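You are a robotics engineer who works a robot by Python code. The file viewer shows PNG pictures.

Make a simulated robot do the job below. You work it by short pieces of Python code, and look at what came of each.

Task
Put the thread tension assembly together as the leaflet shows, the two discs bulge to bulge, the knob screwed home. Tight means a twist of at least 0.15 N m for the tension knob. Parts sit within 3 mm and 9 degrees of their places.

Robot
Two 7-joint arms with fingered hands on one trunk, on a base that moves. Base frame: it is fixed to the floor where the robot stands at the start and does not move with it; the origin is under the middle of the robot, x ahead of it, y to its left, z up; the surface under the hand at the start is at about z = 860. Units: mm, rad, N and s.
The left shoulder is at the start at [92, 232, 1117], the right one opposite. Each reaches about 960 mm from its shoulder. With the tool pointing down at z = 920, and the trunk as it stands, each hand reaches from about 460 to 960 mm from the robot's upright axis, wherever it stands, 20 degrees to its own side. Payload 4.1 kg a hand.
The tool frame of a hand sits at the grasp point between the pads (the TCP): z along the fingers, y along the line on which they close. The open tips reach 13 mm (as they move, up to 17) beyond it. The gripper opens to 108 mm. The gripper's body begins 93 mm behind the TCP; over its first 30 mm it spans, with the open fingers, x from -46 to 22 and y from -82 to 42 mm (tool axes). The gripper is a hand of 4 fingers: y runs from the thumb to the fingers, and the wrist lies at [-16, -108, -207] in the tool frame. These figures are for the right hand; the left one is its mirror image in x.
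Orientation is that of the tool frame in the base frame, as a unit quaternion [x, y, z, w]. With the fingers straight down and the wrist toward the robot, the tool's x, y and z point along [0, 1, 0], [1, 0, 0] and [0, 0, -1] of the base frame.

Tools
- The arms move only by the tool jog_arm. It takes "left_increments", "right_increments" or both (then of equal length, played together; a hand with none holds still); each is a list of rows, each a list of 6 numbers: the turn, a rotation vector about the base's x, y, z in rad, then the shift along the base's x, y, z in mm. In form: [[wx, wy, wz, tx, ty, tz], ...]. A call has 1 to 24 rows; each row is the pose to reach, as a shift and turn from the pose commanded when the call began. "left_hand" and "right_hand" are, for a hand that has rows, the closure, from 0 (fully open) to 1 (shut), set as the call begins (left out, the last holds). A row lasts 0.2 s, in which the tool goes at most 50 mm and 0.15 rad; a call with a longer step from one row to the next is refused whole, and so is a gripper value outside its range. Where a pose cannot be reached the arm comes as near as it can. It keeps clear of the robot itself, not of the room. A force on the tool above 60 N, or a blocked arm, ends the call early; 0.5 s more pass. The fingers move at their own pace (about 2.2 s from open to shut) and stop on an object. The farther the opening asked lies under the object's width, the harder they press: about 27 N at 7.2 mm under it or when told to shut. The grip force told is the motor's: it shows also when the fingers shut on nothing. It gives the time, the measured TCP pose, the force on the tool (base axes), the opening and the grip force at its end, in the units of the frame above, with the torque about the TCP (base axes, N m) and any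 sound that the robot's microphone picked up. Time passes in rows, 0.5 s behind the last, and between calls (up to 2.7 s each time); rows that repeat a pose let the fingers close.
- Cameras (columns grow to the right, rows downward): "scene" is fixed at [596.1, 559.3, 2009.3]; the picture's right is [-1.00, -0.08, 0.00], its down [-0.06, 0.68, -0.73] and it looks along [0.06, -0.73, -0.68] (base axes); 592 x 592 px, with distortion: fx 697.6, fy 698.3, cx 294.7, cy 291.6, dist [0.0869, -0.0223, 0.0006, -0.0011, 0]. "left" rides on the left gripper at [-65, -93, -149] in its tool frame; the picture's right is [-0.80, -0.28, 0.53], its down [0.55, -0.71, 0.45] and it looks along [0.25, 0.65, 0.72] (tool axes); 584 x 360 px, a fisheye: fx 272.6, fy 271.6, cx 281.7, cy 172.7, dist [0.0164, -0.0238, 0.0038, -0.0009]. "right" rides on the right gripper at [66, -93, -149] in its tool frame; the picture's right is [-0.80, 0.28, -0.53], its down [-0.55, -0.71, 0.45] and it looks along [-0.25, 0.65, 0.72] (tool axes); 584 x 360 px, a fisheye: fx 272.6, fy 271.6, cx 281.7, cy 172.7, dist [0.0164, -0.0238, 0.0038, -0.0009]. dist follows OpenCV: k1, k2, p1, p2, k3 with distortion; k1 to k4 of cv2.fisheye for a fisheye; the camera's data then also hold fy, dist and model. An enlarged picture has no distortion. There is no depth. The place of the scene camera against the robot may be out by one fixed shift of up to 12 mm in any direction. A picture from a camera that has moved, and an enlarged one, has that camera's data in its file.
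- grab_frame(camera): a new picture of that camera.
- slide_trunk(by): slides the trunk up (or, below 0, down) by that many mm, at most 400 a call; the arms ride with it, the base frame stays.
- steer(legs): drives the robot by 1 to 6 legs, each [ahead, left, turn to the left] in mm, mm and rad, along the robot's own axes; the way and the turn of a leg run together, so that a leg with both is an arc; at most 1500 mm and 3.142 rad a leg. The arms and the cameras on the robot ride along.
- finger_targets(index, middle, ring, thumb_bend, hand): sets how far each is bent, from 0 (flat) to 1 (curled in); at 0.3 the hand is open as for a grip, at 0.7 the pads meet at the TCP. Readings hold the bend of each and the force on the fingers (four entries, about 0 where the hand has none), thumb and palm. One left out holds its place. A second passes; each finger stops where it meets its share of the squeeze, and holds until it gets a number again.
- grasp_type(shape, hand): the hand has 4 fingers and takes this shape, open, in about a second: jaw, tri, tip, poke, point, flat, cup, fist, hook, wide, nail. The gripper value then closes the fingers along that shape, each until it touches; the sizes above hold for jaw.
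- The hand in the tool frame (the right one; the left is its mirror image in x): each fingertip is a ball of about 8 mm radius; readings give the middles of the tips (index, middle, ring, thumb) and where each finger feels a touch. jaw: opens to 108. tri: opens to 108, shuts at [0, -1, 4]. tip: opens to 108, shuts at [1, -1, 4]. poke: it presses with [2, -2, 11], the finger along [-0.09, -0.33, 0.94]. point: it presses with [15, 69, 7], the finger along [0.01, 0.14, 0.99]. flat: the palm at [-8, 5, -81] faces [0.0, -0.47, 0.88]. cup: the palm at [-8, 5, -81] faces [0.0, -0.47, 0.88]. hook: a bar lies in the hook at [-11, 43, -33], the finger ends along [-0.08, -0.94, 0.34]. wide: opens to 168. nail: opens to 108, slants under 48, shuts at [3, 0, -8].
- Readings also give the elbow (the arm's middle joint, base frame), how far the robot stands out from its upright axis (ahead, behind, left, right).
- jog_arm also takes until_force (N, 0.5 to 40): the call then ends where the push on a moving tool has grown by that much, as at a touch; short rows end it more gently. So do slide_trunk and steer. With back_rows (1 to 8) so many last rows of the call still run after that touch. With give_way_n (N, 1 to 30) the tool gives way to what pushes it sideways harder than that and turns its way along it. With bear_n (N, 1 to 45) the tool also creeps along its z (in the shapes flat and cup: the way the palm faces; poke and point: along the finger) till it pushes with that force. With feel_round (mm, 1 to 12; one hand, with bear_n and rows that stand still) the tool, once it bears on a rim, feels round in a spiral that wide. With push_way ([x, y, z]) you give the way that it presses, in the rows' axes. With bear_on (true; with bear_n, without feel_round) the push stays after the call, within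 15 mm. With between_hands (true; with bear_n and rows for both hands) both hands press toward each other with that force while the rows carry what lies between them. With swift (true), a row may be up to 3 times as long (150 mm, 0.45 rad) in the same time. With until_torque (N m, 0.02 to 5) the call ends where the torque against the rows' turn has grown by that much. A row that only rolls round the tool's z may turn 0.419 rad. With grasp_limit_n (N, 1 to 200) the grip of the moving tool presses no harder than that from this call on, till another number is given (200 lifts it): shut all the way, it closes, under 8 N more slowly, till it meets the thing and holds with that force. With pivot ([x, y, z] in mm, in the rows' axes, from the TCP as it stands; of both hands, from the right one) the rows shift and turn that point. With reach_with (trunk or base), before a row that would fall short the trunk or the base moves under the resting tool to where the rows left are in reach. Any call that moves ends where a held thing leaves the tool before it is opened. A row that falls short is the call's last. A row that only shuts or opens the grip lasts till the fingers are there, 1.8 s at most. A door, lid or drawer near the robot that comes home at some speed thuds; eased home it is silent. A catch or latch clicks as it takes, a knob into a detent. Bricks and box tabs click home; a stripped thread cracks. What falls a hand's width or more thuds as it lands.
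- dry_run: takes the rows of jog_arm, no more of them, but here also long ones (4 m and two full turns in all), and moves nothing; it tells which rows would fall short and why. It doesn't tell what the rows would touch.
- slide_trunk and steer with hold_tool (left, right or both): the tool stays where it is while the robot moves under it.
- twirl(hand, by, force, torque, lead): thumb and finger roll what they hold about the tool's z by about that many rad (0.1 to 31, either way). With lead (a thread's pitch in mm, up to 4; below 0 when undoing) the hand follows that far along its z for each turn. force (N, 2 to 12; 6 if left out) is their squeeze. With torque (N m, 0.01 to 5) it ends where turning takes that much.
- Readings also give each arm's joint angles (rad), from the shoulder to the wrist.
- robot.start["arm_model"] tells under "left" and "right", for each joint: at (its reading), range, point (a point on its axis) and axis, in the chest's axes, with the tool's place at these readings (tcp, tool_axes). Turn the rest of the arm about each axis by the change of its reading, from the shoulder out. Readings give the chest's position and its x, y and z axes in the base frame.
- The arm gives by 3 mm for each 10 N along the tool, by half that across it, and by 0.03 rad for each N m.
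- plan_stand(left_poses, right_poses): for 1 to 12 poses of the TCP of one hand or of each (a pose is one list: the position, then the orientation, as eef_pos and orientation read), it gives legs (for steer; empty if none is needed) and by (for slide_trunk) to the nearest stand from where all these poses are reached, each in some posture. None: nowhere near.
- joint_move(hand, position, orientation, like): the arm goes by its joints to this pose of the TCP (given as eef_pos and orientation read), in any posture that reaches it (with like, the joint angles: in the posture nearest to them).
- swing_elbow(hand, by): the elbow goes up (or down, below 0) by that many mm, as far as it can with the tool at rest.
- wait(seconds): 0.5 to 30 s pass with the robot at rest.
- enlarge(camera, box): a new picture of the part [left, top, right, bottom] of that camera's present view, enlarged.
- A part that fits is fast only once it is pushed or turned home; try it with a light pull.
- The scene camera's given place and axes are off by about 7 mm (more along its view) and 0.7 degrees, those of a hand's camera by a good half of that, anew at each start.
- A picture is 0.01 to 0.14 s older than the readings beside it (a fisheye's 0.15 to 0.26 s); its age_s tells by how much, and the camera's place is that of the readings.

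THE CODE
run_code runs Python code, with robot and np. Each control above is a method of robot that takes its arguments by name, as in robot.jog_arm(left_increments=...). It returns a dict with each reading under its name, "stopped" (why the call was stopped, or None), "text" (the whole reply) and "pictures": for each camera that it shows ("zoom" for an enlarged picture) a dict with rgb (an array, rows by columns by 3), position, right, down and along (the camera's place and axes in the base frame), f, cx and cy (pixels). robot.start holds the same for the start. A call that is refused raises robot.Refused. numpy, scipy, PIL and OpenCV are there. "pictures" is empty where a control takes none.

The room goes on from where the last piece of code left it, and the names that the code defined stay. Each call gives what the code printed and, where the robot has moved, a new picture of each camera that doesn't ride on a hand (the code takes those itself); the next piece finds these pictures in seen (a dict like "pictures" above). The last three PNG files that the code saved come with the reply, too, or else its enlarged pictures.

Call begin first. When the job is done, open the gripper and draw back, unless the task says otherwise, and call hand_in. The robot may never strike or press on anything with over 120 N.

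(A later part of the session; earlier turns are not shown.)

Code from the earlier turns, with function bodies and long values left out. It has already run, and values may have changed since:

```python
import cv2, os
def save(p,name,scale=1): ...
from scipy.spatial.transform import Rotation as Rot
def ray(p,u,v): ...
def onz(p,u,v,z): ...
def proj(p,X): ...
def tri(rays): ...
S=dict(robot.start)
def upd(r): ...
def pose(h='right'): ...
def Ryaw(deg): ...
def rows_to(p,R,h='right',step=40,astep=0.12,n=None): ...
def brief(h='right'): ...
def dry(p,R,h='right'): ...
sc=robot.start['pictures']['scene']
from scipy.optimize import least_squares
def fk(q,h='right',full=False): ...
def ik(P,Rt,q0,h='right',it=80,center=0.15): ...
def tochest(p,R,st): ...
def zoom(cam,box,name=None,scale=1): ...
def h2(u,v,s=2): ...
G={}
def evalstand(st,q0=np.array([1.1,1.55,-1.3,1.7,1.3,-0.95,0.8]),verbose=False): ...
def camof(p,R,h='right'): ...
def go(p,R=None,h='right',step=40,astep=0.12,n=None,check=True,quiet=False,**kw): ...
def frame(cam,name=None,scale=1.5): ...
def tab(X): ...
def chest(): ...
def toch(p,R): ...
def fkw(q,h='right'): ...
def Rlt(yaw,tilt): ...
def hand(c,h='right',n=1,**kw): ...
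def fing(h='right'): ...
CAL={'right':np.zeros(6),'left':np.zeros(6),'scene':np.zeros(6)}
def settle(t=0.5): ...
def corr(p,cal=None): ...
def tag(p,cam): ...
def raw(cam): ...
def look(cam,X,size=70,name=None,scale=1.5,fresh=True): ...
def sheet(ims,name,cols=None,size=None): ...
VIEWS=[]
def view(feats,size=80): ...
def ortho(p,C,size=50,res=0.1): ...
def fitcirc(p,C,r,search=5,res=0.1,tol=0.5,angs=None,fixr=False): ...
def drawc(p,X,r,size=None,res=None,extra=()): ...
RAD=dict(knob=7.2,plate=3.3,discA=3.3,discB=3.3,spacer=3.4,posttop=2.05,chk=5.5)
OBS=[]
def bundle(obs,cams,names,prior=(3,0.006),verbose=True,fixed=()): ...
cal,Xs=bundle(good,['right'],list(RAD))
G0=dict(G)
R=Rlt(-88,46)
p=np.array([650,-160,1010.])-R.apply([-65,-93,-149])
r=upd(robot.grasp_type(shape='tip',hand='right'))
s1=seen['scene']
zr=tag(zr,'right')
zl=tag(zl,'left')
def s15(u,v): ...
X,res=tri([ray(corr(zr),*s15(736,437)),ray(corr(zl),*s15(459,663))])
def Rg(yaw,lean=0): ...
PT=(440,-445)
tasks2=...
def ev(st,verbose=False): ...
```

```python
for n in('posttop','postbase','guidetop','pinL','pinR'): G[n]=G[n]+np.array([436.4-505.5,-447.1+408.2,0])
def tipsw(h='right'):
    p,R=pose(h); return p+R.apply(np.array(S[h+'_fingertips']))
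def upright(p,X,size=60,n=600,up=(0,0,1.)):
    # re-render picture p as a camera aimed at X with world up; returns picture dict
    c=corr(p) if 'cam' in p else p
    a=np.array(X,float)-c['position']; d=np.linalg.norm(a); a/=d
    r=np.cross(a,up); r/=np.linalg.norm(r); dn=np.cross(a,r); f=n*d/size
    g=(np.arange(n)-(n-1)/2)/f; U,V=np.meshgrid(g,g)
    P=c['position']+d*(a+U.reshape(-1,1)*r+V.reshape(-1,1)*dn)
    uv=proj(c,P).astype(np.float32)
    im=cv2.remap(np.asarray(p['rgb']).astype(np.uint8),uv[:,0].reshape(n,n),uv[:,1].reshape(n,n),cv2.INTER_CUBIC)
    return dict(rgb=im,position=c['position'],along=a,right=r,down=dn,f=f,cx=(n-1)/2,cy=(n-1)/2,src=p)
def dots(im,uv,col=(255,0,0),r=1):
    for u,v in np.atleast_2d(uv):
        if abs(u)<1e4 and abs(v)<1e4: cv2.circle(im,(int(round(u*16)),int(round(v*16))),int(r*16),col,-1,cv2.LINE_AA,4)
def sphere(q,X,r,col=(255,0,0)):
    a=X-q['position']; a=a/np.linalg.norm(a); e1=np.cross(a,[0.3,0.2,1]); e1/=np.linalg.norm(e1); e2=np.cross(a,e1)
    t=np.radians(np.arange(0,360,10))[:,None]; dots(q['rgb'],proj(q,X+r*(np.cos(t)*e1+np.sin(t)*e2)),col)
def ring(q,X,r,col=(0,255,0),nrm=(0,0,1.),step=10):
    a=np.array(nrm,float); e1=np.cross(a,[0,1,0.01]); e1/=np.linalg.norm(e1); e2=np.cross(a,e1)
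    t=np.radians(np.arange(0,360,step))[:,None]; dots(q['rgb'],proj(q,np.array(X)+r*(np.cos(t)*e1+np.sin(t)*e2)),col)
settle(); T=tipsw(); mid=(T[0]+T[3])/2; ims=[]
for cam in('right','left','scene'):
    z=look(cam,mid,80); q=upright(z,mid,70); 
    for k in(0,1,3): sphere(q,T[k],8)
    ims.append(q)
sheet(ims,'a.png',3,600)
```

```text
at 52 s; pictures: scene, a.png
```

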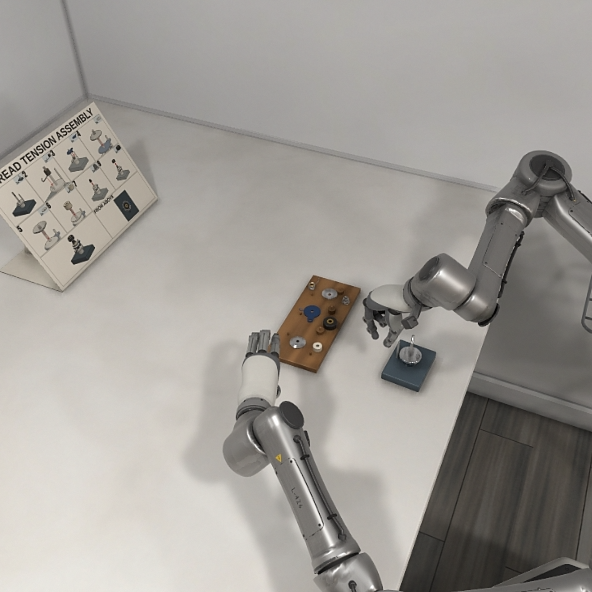

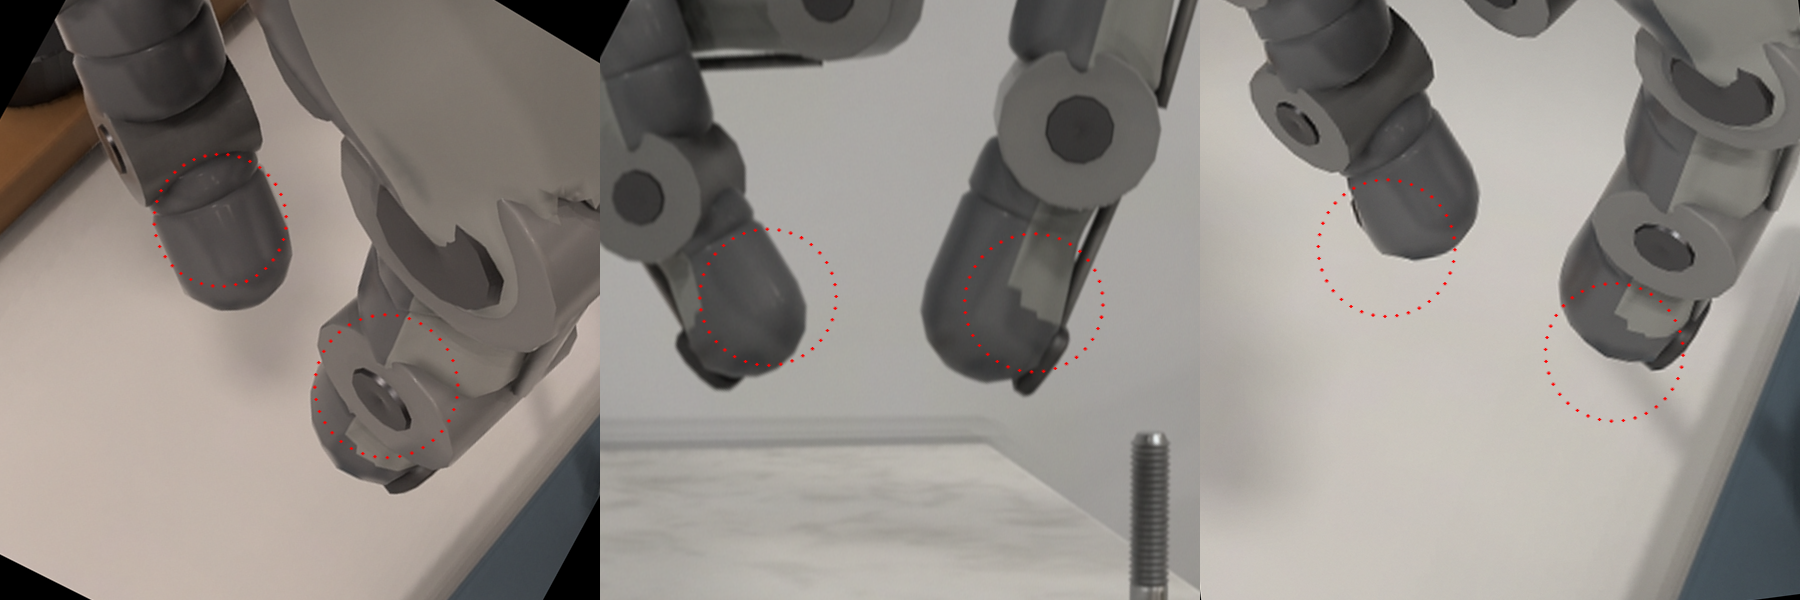

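```python
def back(q,u,v):
    # pixel of an upright picture -> pixel of its source picture
    o,d=ray(q,u,v); return proj(corr(q['src']),o+200*d)[0]
TIPOBS=[]
G['ti0'],G['tt0']=T[0].copy(),T[3].copy()
for q,(a,b) in zip(ims,(((232,250),(385,410)),((145,317),(390,312)),((222,202),(430,292)))):
    TIPOBS+=[dict(p=q['src'],uv=back(q,*a),n='ti0',i='T'),dict(p=q['src'],uv=back(q,*b),n='tt0',i='T')]
FE=['plate','knob','spacer','discA','discB','chk']
n0=len(VIEWS)
go((540,-480,1040),Rg(-30))
for p,R in (((610,-600,990),Rg(-20,25)),((660,-640,980),Rg(0,-20)),((640,-640,990),Rlt(-10,20)),((620,-640,970),Rlt(-10,-15))):
    try: go(p,R); v=view(FE); print(list(v))
    except RuntimeError: pass
raw('scene'); VS={n:look('scene',G[n],120,fresh=False) for n in FE}
raw('left'); VL={n:look('left',G[n],100,fresh=False) for n in FE}
ims=[];OBS2=[]
for i,v in list(enumerate(VIEWS))+[('S',VS),('L',VL)]:
    for n in FE[:5]:
        if n in v:
            C=G[n].copy()
            if i=='S': C=C+np.array([0,-14,0])
            try: f=fitcirc(v[n],C,RAD[n],search=7 if i in('S','L') else 3)
            except Exception as e: continue
            f['n']=n; f['i']=i; OBS2.append(f)
            if i in('S','L') or i>=n0: im=drawc(v[n],f['X'],f['r'],size=24); cv2.putText(im,f'{len(OBS2)-1} {i} q{f["q"]:.2f}',(5,30),0,1,(0,255,255),2); ims.append(im)
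sheet(ims,'a.png',8,200)
```

```text
right t 52.9 p [ 537.8 -481.3 1038.9] rpy [ -0.17  -0.3  -30.  ] F [-0.2, 0.1, -0.1] T [0.01, 0.01, 0.01] open 12.7 g 0.1 stop None
right t 54.1 p [ 607.7 -600.   989.9] rpy [ 25.25   0.15 -19.66] F [0.3, 0.1, -0.5] T [0.0, -0.03, 0.0] open 12.7 g 0.1 stop None
['plate', 'knob', 'spacer', 'discA', 'discB', 'chk']
right t 56.5 p [ 661.7 -638.7  980.9] rpy [-19.87   0.31  -0.14] F [-0.2, -0.2, -0.7] T [0.03, -0.03, 0.01] open 12.7 g 0.0 stop None
['plate', 'knob', 'spacer', 'discA', 'discB', 'chk']
right t 58.5 p [ 640.1 -640.4  987.5] rpy [  0.25 -20.35 -10.11] F [0.3, 0.3, 0.7] T [0.02, 0.03, -0.01] open 12.7 g 0.1 stop None
['plate', 'knob', 'spacer', 'discA', 'discB', 'chk']
right t 60.6 p [ 619.6 -639.1  971.9] rpy [-0.09 15.25 -9.84] F [-0.3, 1.4, -0.4] T [-0.02, -0.03, -0.02] open 12.7 g 0.2 stop None
['plate', 'knob', 'spacer', 'discA', 'discB', 'chk']
at 61 s; pictures: scene, a.png
```

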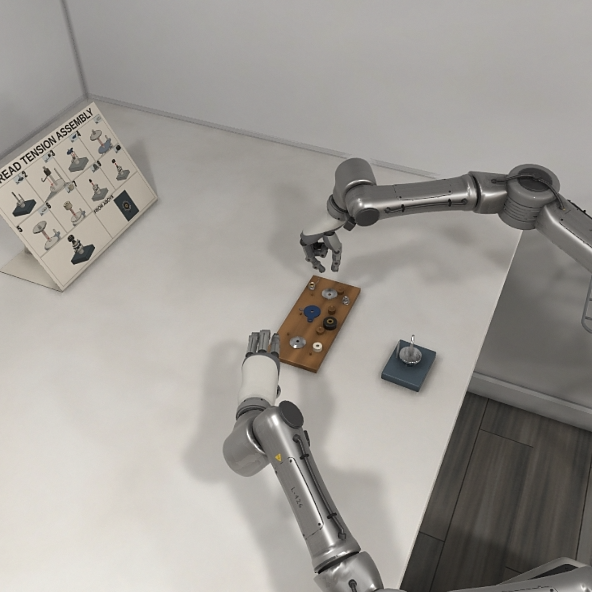

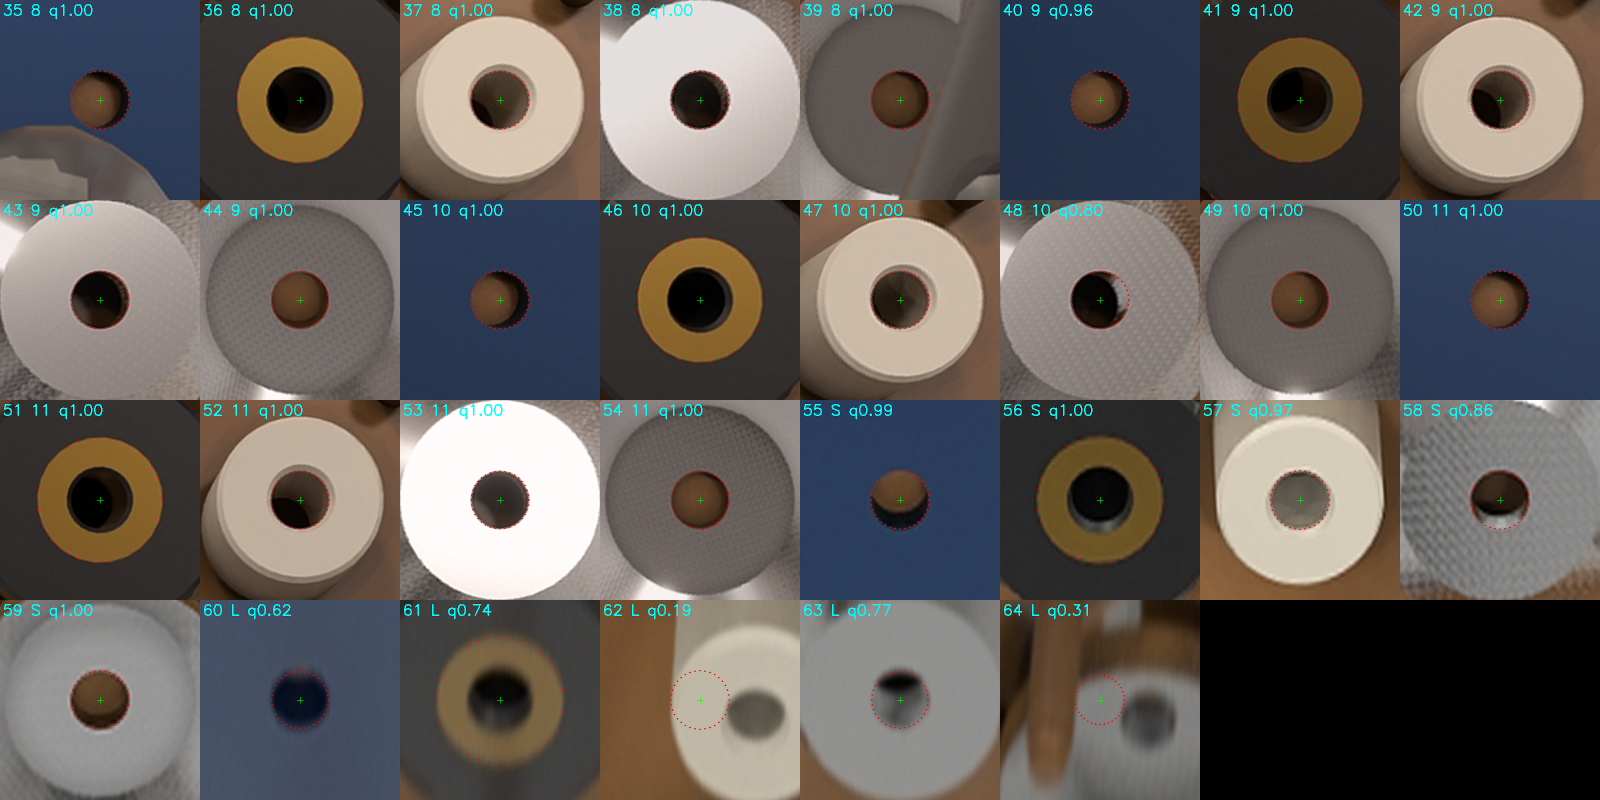

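```python
obs=[f for f in OBS2 if f['q']>0.75 and f['i']!='L']+[OBS2[k] for k in(60,61,63)]+[OBS[k] for k in (5,11,16,38)]+TIPOBS
def bundle2(obs,cams,names,fixed,sv=0.7,so=0.15):
    free=[n for n in names if n not in fixed]; vs=sorted({f['i'] for f in obs if isinstance(f['i'],int)})
    k=6*len(cams); k2=k+3*len(free)
    x0=np.r_[np.concatenate([CAL[c] for c in cams]),np.concatenate([G[n] for n in free]),np.zeros(6*len(vs))]
    R0s=[ray(f['p'],*f['uv']) for f in obs]
    def res(x,full=False):
        cal={c:x[6*i:6*i+6] for i,c in enumerate(cams)}
        Xs={n:G[n] for n in names}; Xs.update({n:x[k+3*i:k+3*i+3] for i,n in enumerate(free)})
        V={v:x[k2+6*i:k2+6*i+6] for i,v in enumerate(vs)}; out=[]
        for f,(o,d) in zip(obs,R0s):
            c=cal[f['p']['cam']]; M=f['p']['Rt'].as_matrix(); o=o+M@c[:3]; d=d+np.cross(M@c[3:],d)
            if f['i'] in V: w=V[f['i']]; o=o+w[:3]+np.cross(w[3:],o-f['p']['Pt']); d=d+np.cross(w[3:],d)
            d=d/np.linalg.norm(d); e=Xs[f['n']]-o; out.append((e-d*(e@d))*(0.3 if f['i'] in('T','L') else 1))
        if full: return cal,Xs,np.array(out),V
        pr=[np.r_[cal[c][:3]/4,cal[c][3:]/0.007]*(0.5 if c=='scene' else 1) for c in cams]+[np.r_[w[:3]/sv,w[3:]/0.002] for w in V.values()]
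        return np.r_[np.ravel(out)/so,np.ravel(pr)]
    s=least_squares(res,x0,x_scale='jac',max_nfev=20); cal,Xs,e,V=res(s.x,True)
    for c in cams: print(c,cal[c][:3],np.degrees(cal[c][3:]))
    for n in names: print(n,Xs[n])
    for v in V: print(v,V[v][:3],np.degrees(V[v][3:]))
    print('res',[(f['i'],f['n'],round(float(np.linalg.norm(x)),2)) for f,x in zip(obs,e) if np.linalg.norm(x)>0.15])
    return cal,Xs
cal,Xs=bundle2(obs,['right','left','scene'],FE+['ti0','tt0'],['ti0','tt0'])
```

```text
right [ 4.   -5.46 -1.62] [-0.14 -0.54  0.07]
left [-1.09 -0.18 -1.54] [ 0.01 -0.57  0.07]
scene [15.87  0.7   2.13] [ 0.24 -0.14 -0.89]
plate [ 653.29 -592.    876.8 ]
knob [ 610.45 -549.87  889.19]
spacer [ 635.66 -476.92  885.44]
discA [ 680.2  -493.07  879.86]
discB [ 614.71 -651.35  876.45]
chk [ 658.37 -673.57  886.32]
ti0 [ 519.67 -417.26  987.52]
tt0 [ 494.71 -398.45  987.19]
0 [ 0.23 -0.87  0.08] [-0.03 -0.   -0.03]
1 [ 0.08 -0.99 -0.27] [-0.02 -0.   -0.01]
2 [0.09 0.03 0.78] [ 0.05 -0.02 -0.1 ]
3 [ 0.21  0.61 -0.06] [ 0.03 -0.01  0.03]
4 [ 1.08  1.28 -0.09] [ 0.08 -0.06  0.  ]
5 [ 0.1  -1.19  0.6 ] [-0.1  -0.03 -0.02]
6 [ 0.81 -1.05  0.21] [-0.04 -0.06  0.04]
7 [ 0.63 -0.52  0.29] [-0.04 -0.05 -0.01]
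8 [-0.02  0.85 -0.96] [-0.    0.03  0.05]
9 [-0.08 -0.56  0.01] [-0.04  0.    0.09]
10 [0.24 0.33 0.17] [ 0.04 -0.01 -0.02]
11 [-0.51  1.06  0.  ] [ 0.04  0.02 -0.01]
res [('S', 'plate', 0.17), ('S', 'knob', 0.22), ('T', 'ti0', 0.36), ('T', 'tt0', 0.17), ('T', 'ti0', 0.45), ('T', 'tt0', 0.37), ('T', 'ti0', 0.62), ('T', 'tt0', 0.23)]
at 61 s; pictures: none, as the robot has not moved
```

```python
for c in cal: CAL[c]=cal[c]
G.update(Xs); ZB=874.8
def fine(p,R,h='right',tol=0.35,it=3,**kw):
    for k in range(it):
        p0,Rc=pose(h)
        if np.linalg.norm(p0-p)<tol and (R*Rc.inv()).magnitude()<0.004: break
        go(p,R,h,check=(k==0),quiet=True,**kw)
        if S.get('stopped'): break
    brief(h)
def midtool():
    t=np.array(S['right_fingertips']); return (t[0]+t[3])/2
def tcp_for(X,R,off=None):
    return np.array(X,float)-R.apply(midtool() if off is None else off)
hand(0.76,n=4); fing()
Rp=Rg(5,12)
fine(tcp_for([658.4,-673.6,915],Rp),Rp); settle()
z=look('right',G['chk']+[0,-5,0],60); zl=look('left',G['chk']+[0,0,10],90)
im=ortho(z,G['chk']+[0,0,0.5],30,0.05); im2=ortho(z,[G['chk'][0]-8,G['chk'][1]-12,ZB+0.8],50,50/600)
sheet([z,im,im2,upright(zl,G['chk']+[0,0,10],70)],'a.png',2,700)
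```

```text
open 24.6 g 0.1 tips [[-0.6, 20.5, 3.6], [-9.2, -4.3, -51.0], [-27.1, -8.4, -59.4], [-1.6, -21.0, 4.4]] bend [0.6, 0.93, 0.95, 0.61] ff [0.0, 0.0, 0.0, 0.0, 0.0, 0.1]
right t 64.9 p [ 658.3 -674.7  919.3] rpy [12.03  0.13  4.99] F [0.0, 0.0, -0.6] T [0.0, -0.02, -0.03] open 24.7 g 0.1 stop None
at 65 s; pictures: scene, a.png
```

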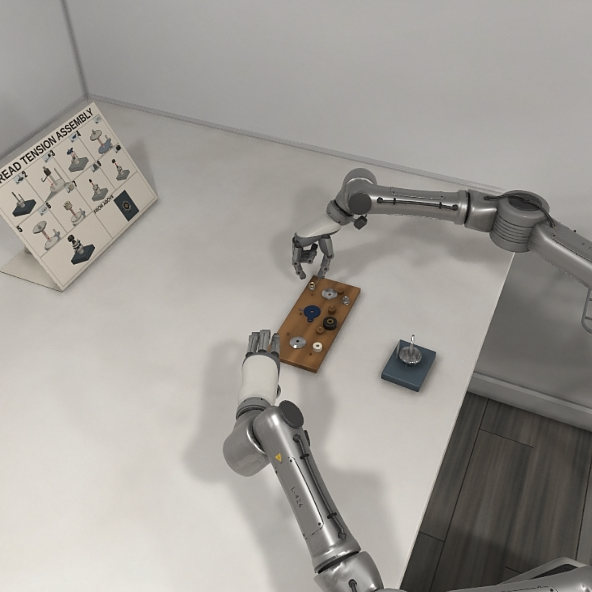

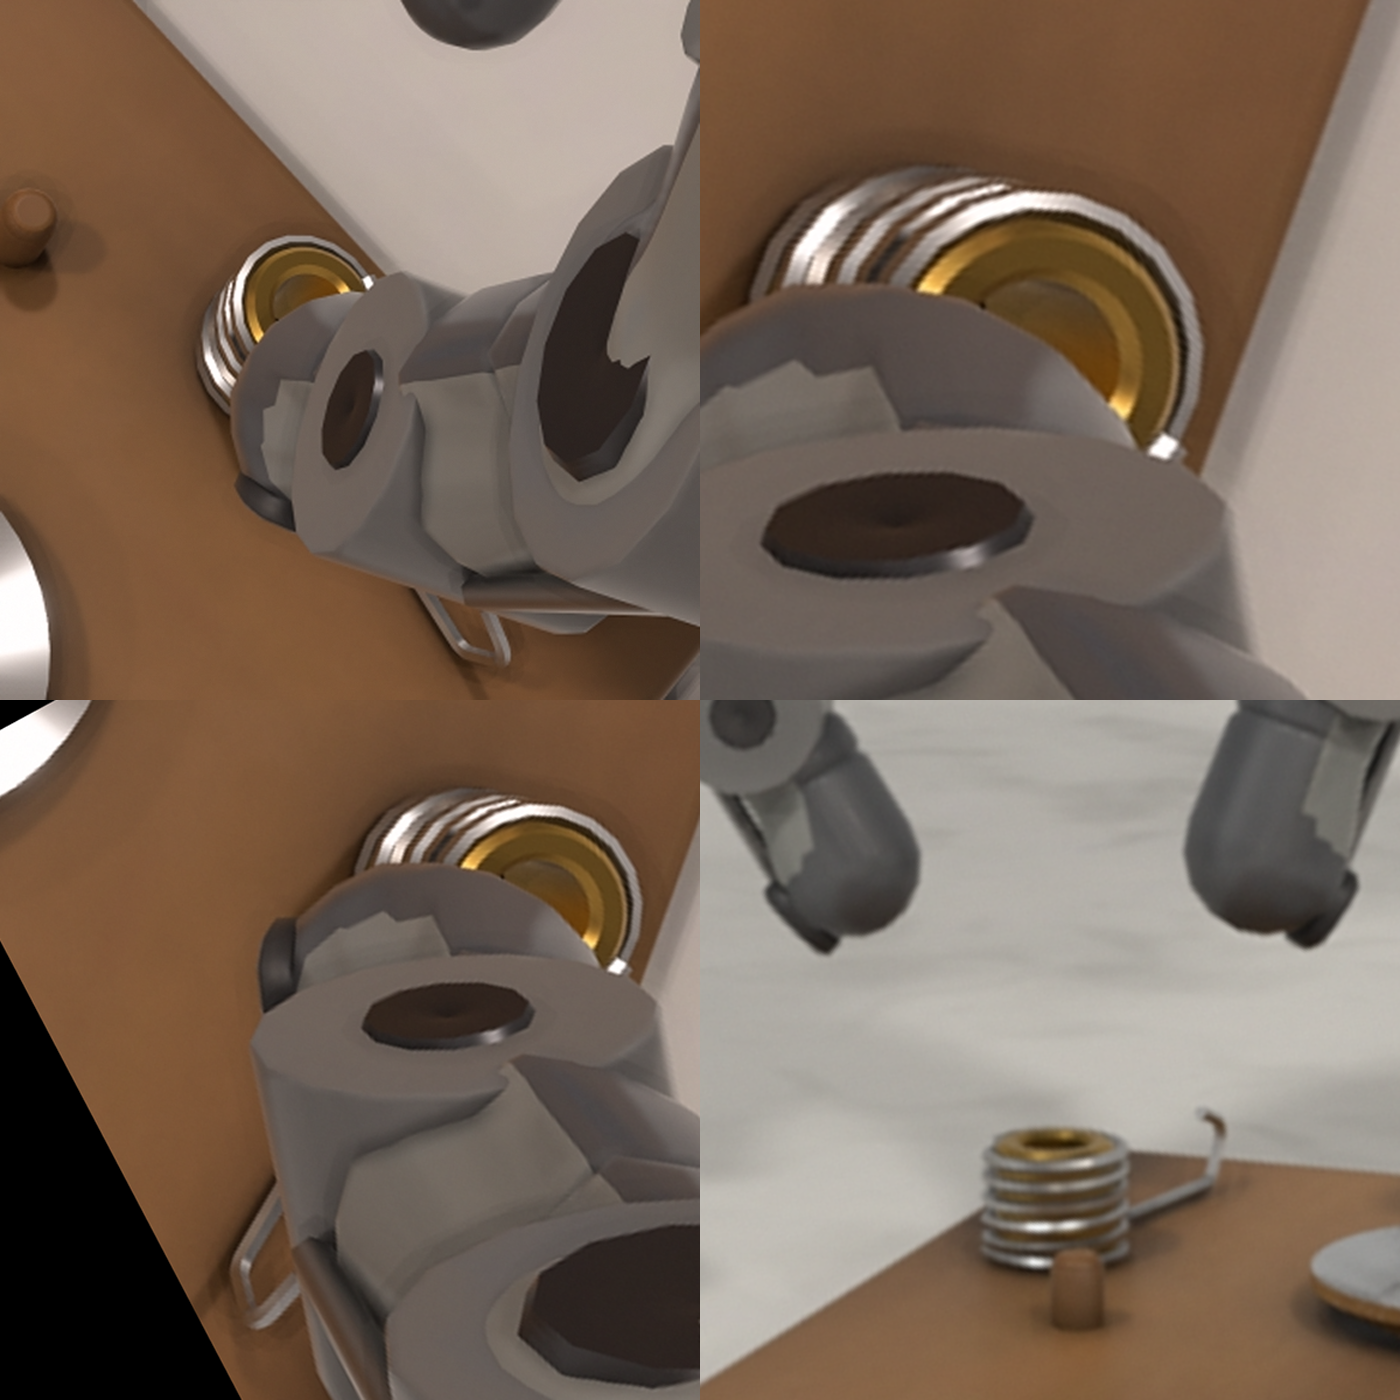

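```python
fine(tcp_for([658.4,-673.6,890],Rp),Rp,step=15)
def nudge(d,w=(0,0,0),n=1,h='right',quiet=False,**kw):
    rows=[[float(x) for x in np.r_[np.array(w,float)*(i+1)/n,np.array(d,float)*(i+1)/n]] for i in range(n)]
    r=upd(robot.jog_arm(**{h+'_increments':rows},**kw))
    if not quiet: brief(h)
    return r
nudge([0,0,-5],n=5,until_force=2.0); settle(); print(S['right_mean force']); fing(); print(tipsw()[[0,3]])
z=look('right',G['chk'],60); zl=look('left',G['chk']+[0,0,0],90)
f=fitcirc(z,G['chk']+[0,0,0.5],5.6,search=2); print(f['X'],f['r'],f['q'])
q=upright(z,G['chk'],45); T=tipsw(); sphere(q,T[0],8); sphere(q,T[3],8); ring(q,f['X'],f['r'])
sheet([q,upright(zl,G['chk']+[0,0,0],70)],'a.png',2,700)
```

```text
right t 67.5 p [ 659.6 -673.9  894.1] rpy [12.44  0.02  5.06] F [-0.4, -0.3, 0.5] T [0.0, 0.03, 0.0] open 24.7 g 0.1 stop None
right t 68.9 p [ 659.9 -672.9  888.4] rpy [12.19  0.1   5.15] F [0.7, 0.4, 0.4] T [0.02, 0.0, 0.01] open 24.7 g 0.0 stop None
[0.04, -0.07, 0.17]
open 24.7 g 0.1 tips [[-0.6, 20.5, 3.6], [-9.2, -4.3, -51.0], [-27.1, -8.4, -59.4], [-1.6, -21.0, 4.4]] bend [0.6, 0.93, 0.95, 0.61] ff [0.0, 0.1, 0.0, 0.0, 0.0, 0.0]
[[ 680.28 -670.88  884.66]
 [ 639.02 -675.42  883.86]]
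[ 657.07 -671.8   886.82] 5.5722306999065205 0.26666666666666666
at 69 s; pictures: scene, a.png
```

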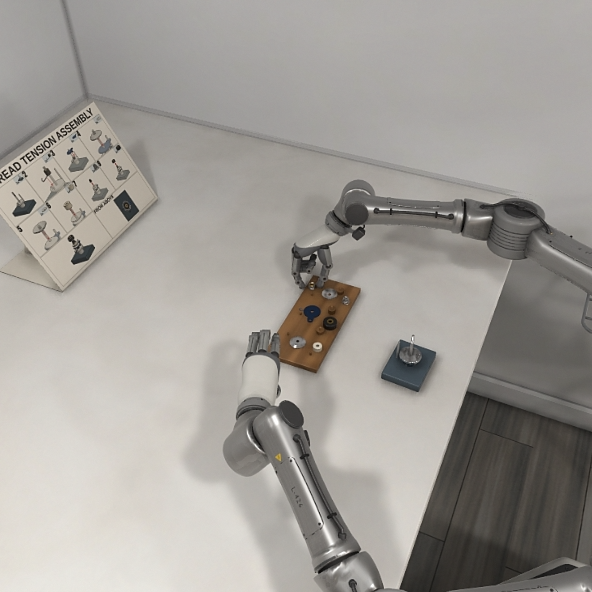

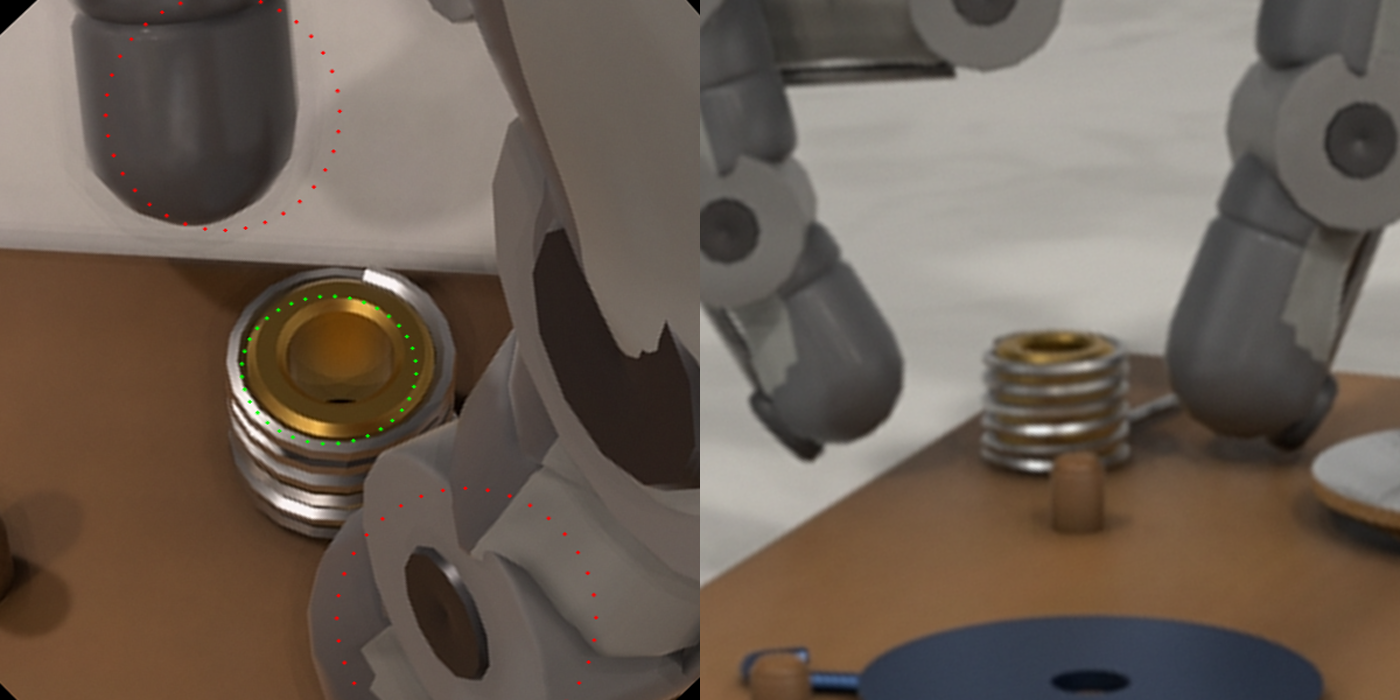

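```python
X=onz(q,341,355,886.8); print(X); p,R=pose(); print('tool',R.inv().apply(X-[0,0,2.5]-p))
print(tipsw()[[0,3]].mean(0))
nudge([-1.5,-1.0,0]); settle(); brief()
z=look('right',G['chk'],60); zl=look('left',G['chk']+[0,0,0],90)
q=upright(z,G['chk'],45); f=fitcirc(z,G['chk']+[0,0,0.5],4.1,search=2,tol=0.3); print(f['X'],f['r'],f['q']); ring(q,f['X'],f['r'])
p,R=pose(); print('tool',R.inv().apply(f['X']-[0,0,2.5]-p))
sheet([q,upright(zl,G['chk']+[0,0,0],70)],'a.png',2,700)
```

```text
[ 652.55 -675.07  886.8 ]
tool [-2.34 -7.5   3.72]
[ 659.65 -673.15  884.26]
right t 70.0 p [ 656.5 -674.2  887.4] rpy [12.2   0.26  5.16] F [-0.6, -0.8, 1.1] T [0.01, -0.01, 0.02] open 24.7 g 0.0 stop None
right t 70.5 p [ 656.6 -674.4  887.5] rpy [12.2   0.26  5.16] F [-0.5, 0.5, 0.1] T [-0.03, 0.02, 0.01] open 24.7 g 0.0 stop None
[ 658.03 -671.81  886.82] 4.148260730544623 0.25555555555555554
tool [1.72 1.67 3.62]
at 71 s; pictures: scene, a.png
```

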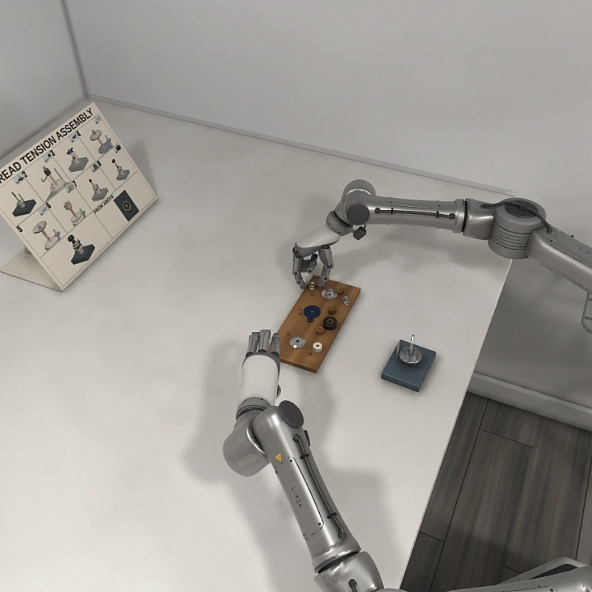

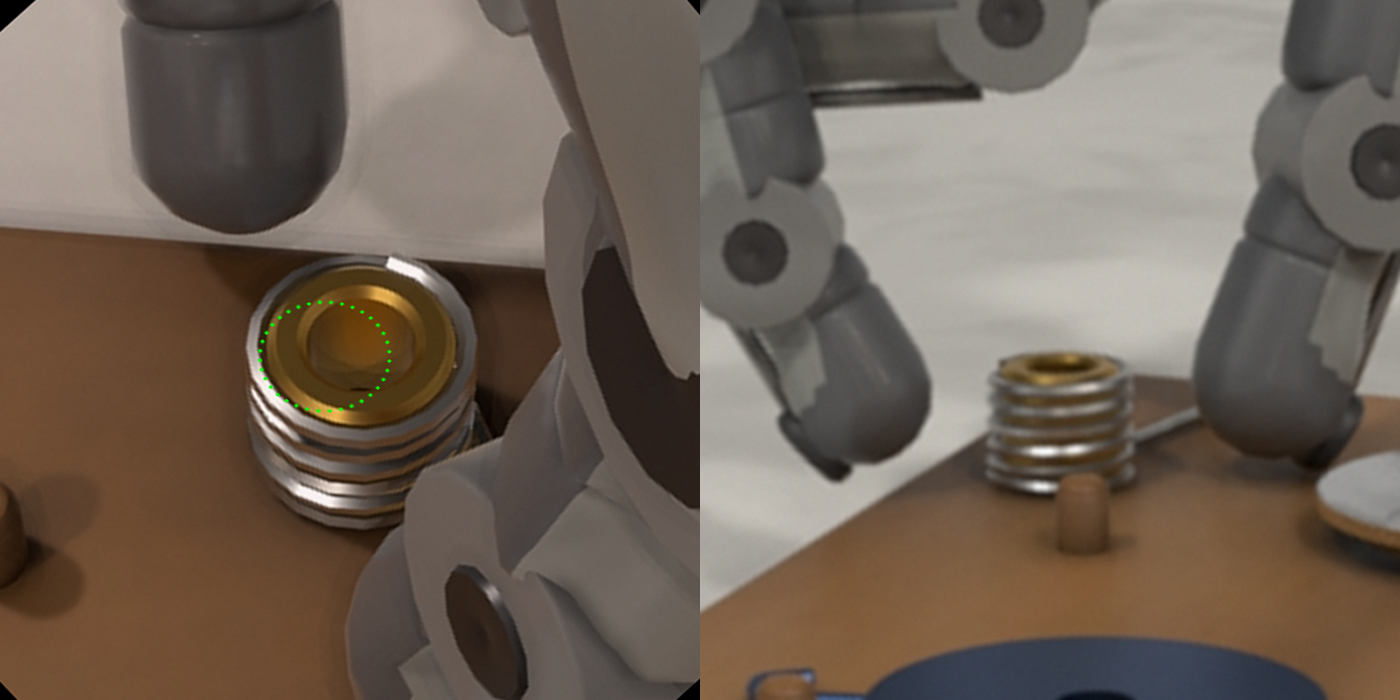

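```python
r=hand(1.0,n=10,grasp_limit_n=6); brief(); fing(); settle(1.0); fing(); print(r['text'][-400:])
def duo(X,name='a.png',sz=(45,60),n=700,cams=('right','left'),zs=(60,90)):
    out=[upright(look(c,X,z),X,s,n) for c,s,z in zip(cams,sz,zs)]
    if name: sheet(out,name,len(out),n)
    return out
qs=duo(G['chk'])
```

```text
right t 73.1 p [ 656.6 -674.4  887.7] rpy [12.19  0.1   5.15] F [-0.1, -0.9, 0.3] T [-0.01, 0.0, -0.02] open 7.1 g 5.8 stop None
open 7.1 g 5.8 tips [[1.6, 13.1, 4.6], [-9.5, -3.3, -63.8], [-26.8, -5.5, -71.3], [1.3, -11.9, 2.9]] bend [0.65, 1.0, 1.0, 0.67] ff [6.6, 0.0, 0.1, 0.0, 6.4, 0.0]
open 7.1 g 6.0 tips [[1.6, 13.1, 4.6], [-9.5, -3.3, -63.8], [-26.8, -5.5, -71.3], [1.3, -11.9, 2.9]] bend [0.65, 1.0, 1.0, 0.67] ff [6.6, 0.0, 0.1, 0.0, 6.4, 0.0]
, -1.117, 0.922, 1.803, -0.986, -0.152]
right_elbow: [225.0, -632.9, 1103.5]
right joints allow a turn about the tool's z of: [1.745, -0.175]
trunk travel left (down, up): [-606.0, 334.0]
robot x, y, heading: [-31.2, -84.7, -0.33]
stands out: [903.0, 289.0, 483.0, 504.0]
chest position: [-23.0, -86.7, 1099.1]
chest axes: [[0.9453, -0.3261, -0.0054], [0.3261, 0.9453, 0.0006], [0.005, -0.0023, 1.0]]
at 74 s; pictures: scene, a.png
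```

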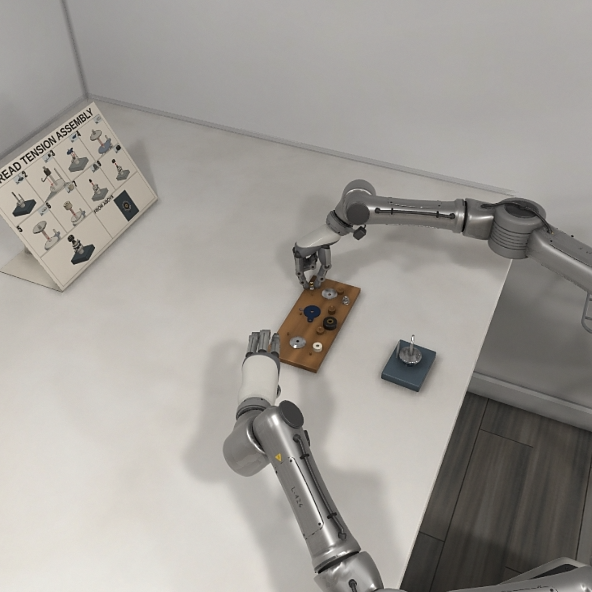

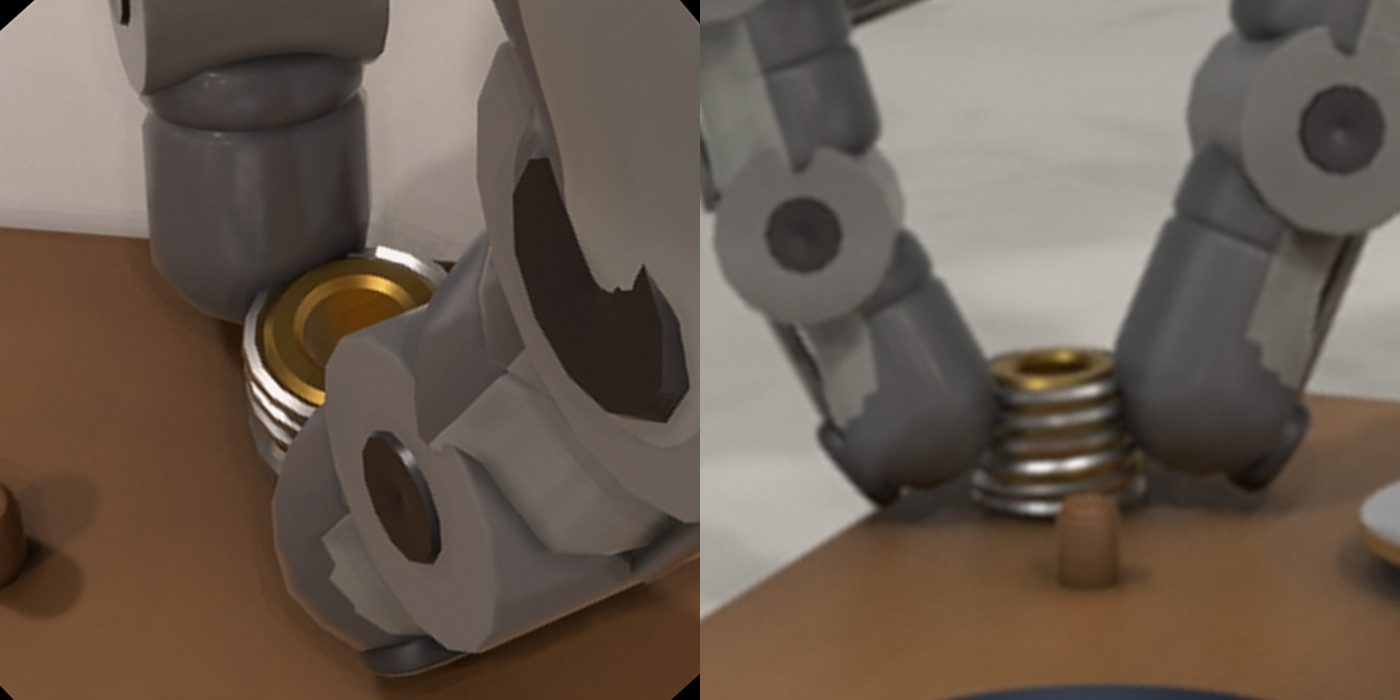

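```python
nudge([0,0,40],n=5); settle(); fing()
p,R=pose(); X=p+R.apply([1.2,0,5])
qs=duo(X,sz=(60,60),zs=(70,90))
```

```text
right t 75.7 p [ 656.8 -675.4  929. ] rpy [12.2   0.26  5.16] F [0.1, 0.0, -0.5] T [-0.03, -0.03, -0.01] open 7.1 g 6.0 stop None
open 7.1 g 5.8 tips [[1.6, 13.1, 4.6], [-9.5, -3.3, -63.8], [-26.8, -5.5, -71.3], [1.3, -11.9, 2.9]] bend [0.65, 1.0, 1.0, 0.67] ff [6.5, 0.0, 0.1, 0.0, 6.4, 0.0]
at 76 s; pictures: scene, a.png
```

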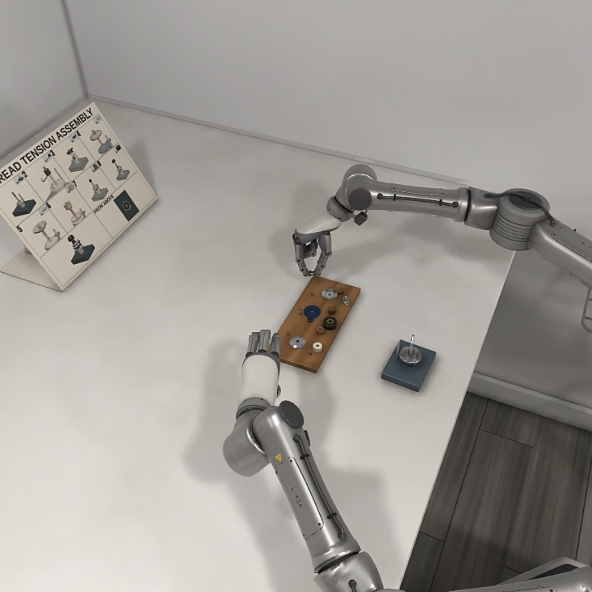

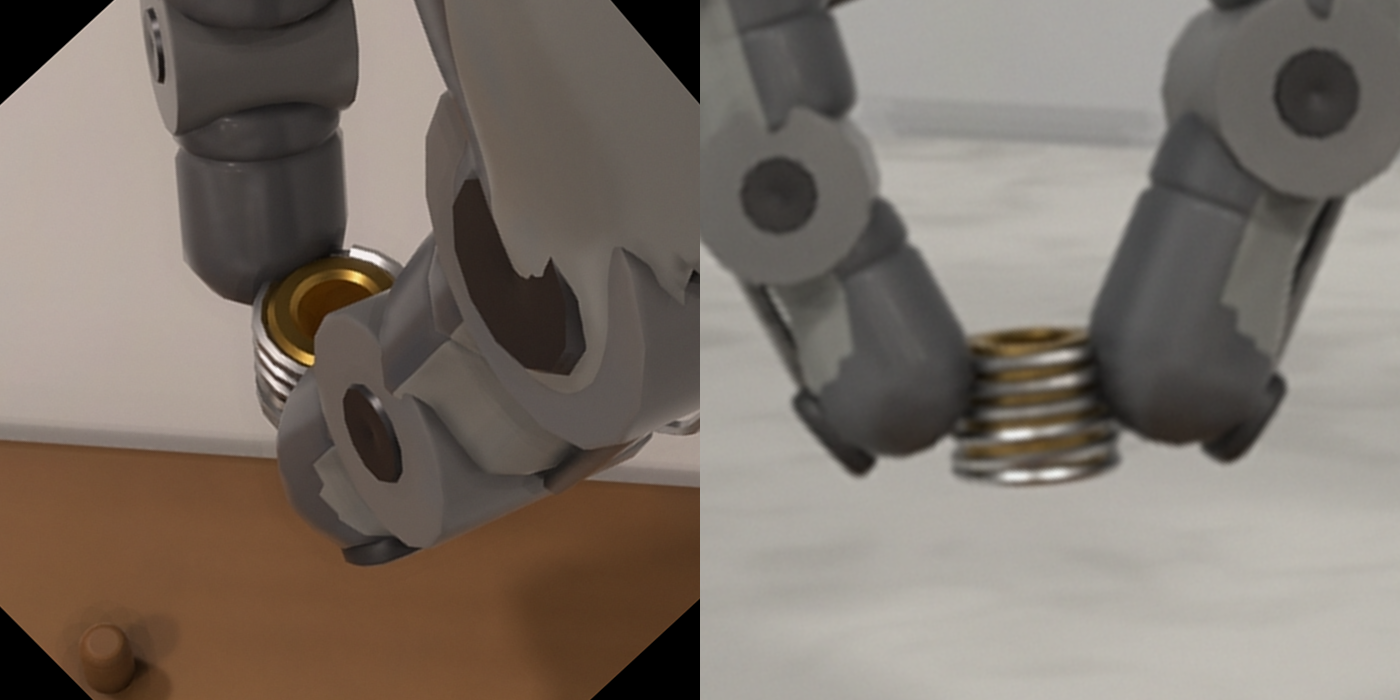

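```python
p,R=pose(); go([620,-630,1010],R)
r=upd(robot.steer(legs=[[-70,0,0]])); brief(); brief('left'); print(S['robot x, y, heading'])
G['posttop']=np.array([437.5,-448,961.])
for hd,dist,zc in((50,270,1000),(40,270,1000)):
  cam=np.array([G['posttop'][0]+dist*np.cos(np.radians(hd)),G['posttop'][1]+dist*np.sin(np.radians(hd)),zc])
  for yaw,tilt in((hd-160,40),(hd-170,40),(hd-165,30),(hd-160,30)):
    R=Rlt(yaw,tilt); p=cam-R.apply([-65,-93,-149]); c=camof(p,R,'left'); q_,e,mg=ik(*toch(p,R),S['left_joint angles'],'left')
    T=p+R.apply(np.array(S['left_fingertips']))
    print(hd,yaw,tilt,p,proj(c,[G['posttop'],G['posttop']-[0,0,57]]).ravel(),round(e,3),round(mg,2),'tipdist',np.linalg.norm((T-G['posttop'])[:,:2],axis=1),'minz',T[:,2].min().round())
```

```text
right t 77.2 p [ 620.8 -628.1 1009.7] rpy [12.03  0.13  4.99] F [0.4, 1.2, 0.6] T [-0.02, 0.04, 0.0] open 8.3 g 5.8 stop None
right t 78.8 p [ 554.8 -605.1 1009. ] rpy [12.2   0.11  5.07] F [0.1, -0.7, -0.8] T [0.04, -0.01, 0.01] open 8.7 g 6.1 stop None
left t 78.8 p [ 654.8 -307.1  972.9] rpy [ -0.43 -46.15 -87.82] F [-0.3, -0.9, -0.1] T [0.01, 0.01, -0.02] open 107.8 g 0.0 stop None
[-93.9, -60.7, -0.335]
50 -110 40 [ 615.01 -420.34  945.64] [417.73  84.14 445.86 134.24] 0.007 0.31 tipdist [153.1  171.41 189.97 211.37] minz 905.0
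50 -120 40 [ 583.84 -418.31  945.64] [377.66 109.34 406.64 156.92] 0.045 0.22 tipdist [114.32 131.4  149.55 187.39] minz 905.0
50 -115 30 [ 604.44 -409.15  917.46] [370.26  57.08 399.4  105.32] 0.029 0.25 tipdist [135.89 153.41 171.5  212.4 ] minz 886.0
50 -110 30 [ 619.11 -409.09  917.46] [390.73  44.97 419.22  94.62] 0.007 0.36 tipdist [154.79 172.89 191.23 223.25] minz 886.0
40 -120 40 [ 617.11 -451.59  945.64] [417.73  84.14 445.86 134.24] 0.176 0.16 tipdist [153.1  171.41 189.97 211.37] minz 905.0
40 -130 40 [ 586.77 -444.17  945.64] [377.66 109.34 406.64 156.92] 0.196 0.21 tipdist [114.32 131.4  149.55 187.39] minz 905.0
40 -125 30 [ 608.65 -438.73  917.46] [370.26  57.08 399.4  105.32] 0.185 0.19 tipdist [135.89 153.41 171.5  212.4 ] minz 886.0
40 -120 30 [ 623.1  -441.22  917.46] [390.73  44.97 419.22  94.62] 0.176 0.17 tipdist [154.79 172.89 191.23 223.25] minz 886.0
at 79 s; pictures: scene
```

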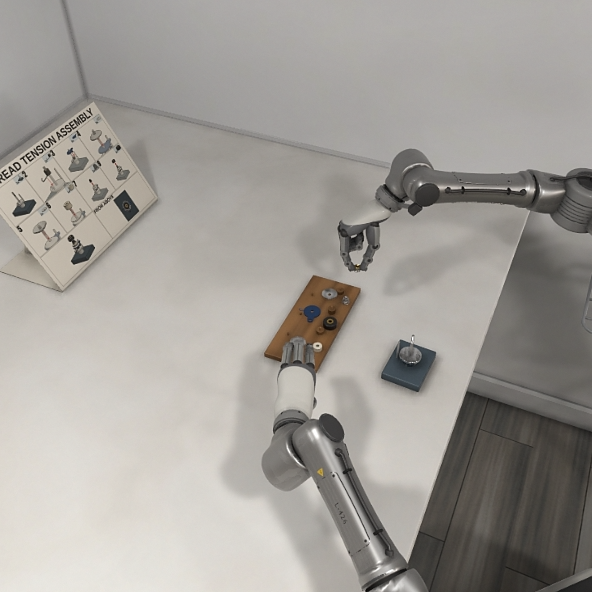

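```python
def obs_pose(hd=62,dist=270,zc=1000,dy=-163,tilt=40):
    cam=np.array([G['posttop'][0]+dist*np.cos(np.radians(hd)),G['posttop'][1]+dist*np.sin(np.radians(hd)),zc])
    R=Rlt(hd+dy,tilt); return cam-R.apply([-65,-93,-149]),R
pL,RL=obs_pose(); print(pL,ik(*toch(pL,RL),S['left_joint angles'],'left'))
go(pL,RL,'left'); print(S['left_elbow'])
Rq=Rg(5-79,12); OFF=np.array([1.2,0,5.])
go(tcp_for([*G['posttop'][:2],1015],Rq,OFF),Rq,astep=0.1); print(S['right_joint angles'],S['right_elbow'])
go(tcp_for([*G['posttop'][:2],985],Rq,OFF),Rq); settle(); fing()
qs=duo(G['posttop']+[0,0,0],sz=(90,110),zs=(110,130)); frame('left','b.png',1.5)
```

```text
[ 596.19 -385.96  945.64] (array([ 1.08,  0.33, -0.45,  1.19,  1.75, -1.01, -0.88]), np.float64(1.2462839100424982e-15), np.float64(0.7361212353851818))
left t 79.9 p [ 594.8 -385.   945.3] rpy [   0.15  -39.95 -101.17] F [1.5, 0.2, -1.1] T [0.0, -0.03, 0.0] open 107.8 g 0.1 stop None
[437.5, 96.5, 1019.7]
right t 83.3 p [ 437.2 -448.5 1022.3] rpy [ 11.96   0.15 -73.81] F [-0.2, 0.5, -1.0] T [0.01, -0.01, 0.01] open 8.4 g 6.4 stop None
[1.616, 1.063, -1.349, 2.196, 1.206, -1.819, 2.438] [124.9, -621.4, 1219.4]
right t 84.0 p [ 434.8 -447.6  988.2] rpy [ 11.79  -0.25 -74.19] F [-0.2, 0.2, -0.4] T [-0.01, -0.02, 0.02] open 8.4 g 5.5 stop None
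open 8.4 g 5.6 tips [[1.5, 12.8, 4.1], [-9.5, -3.3, -63.8], [-26.8, -5.5, -71.3], [0.4, -11.7, 3.7]] bend [0.65, 1.0, 1.0, 0.68] ff [6.7, 0.0, 0.0, 0.1, 6.5, 0.0]
at 85 s; pictures: scene, a.png, b.png
```

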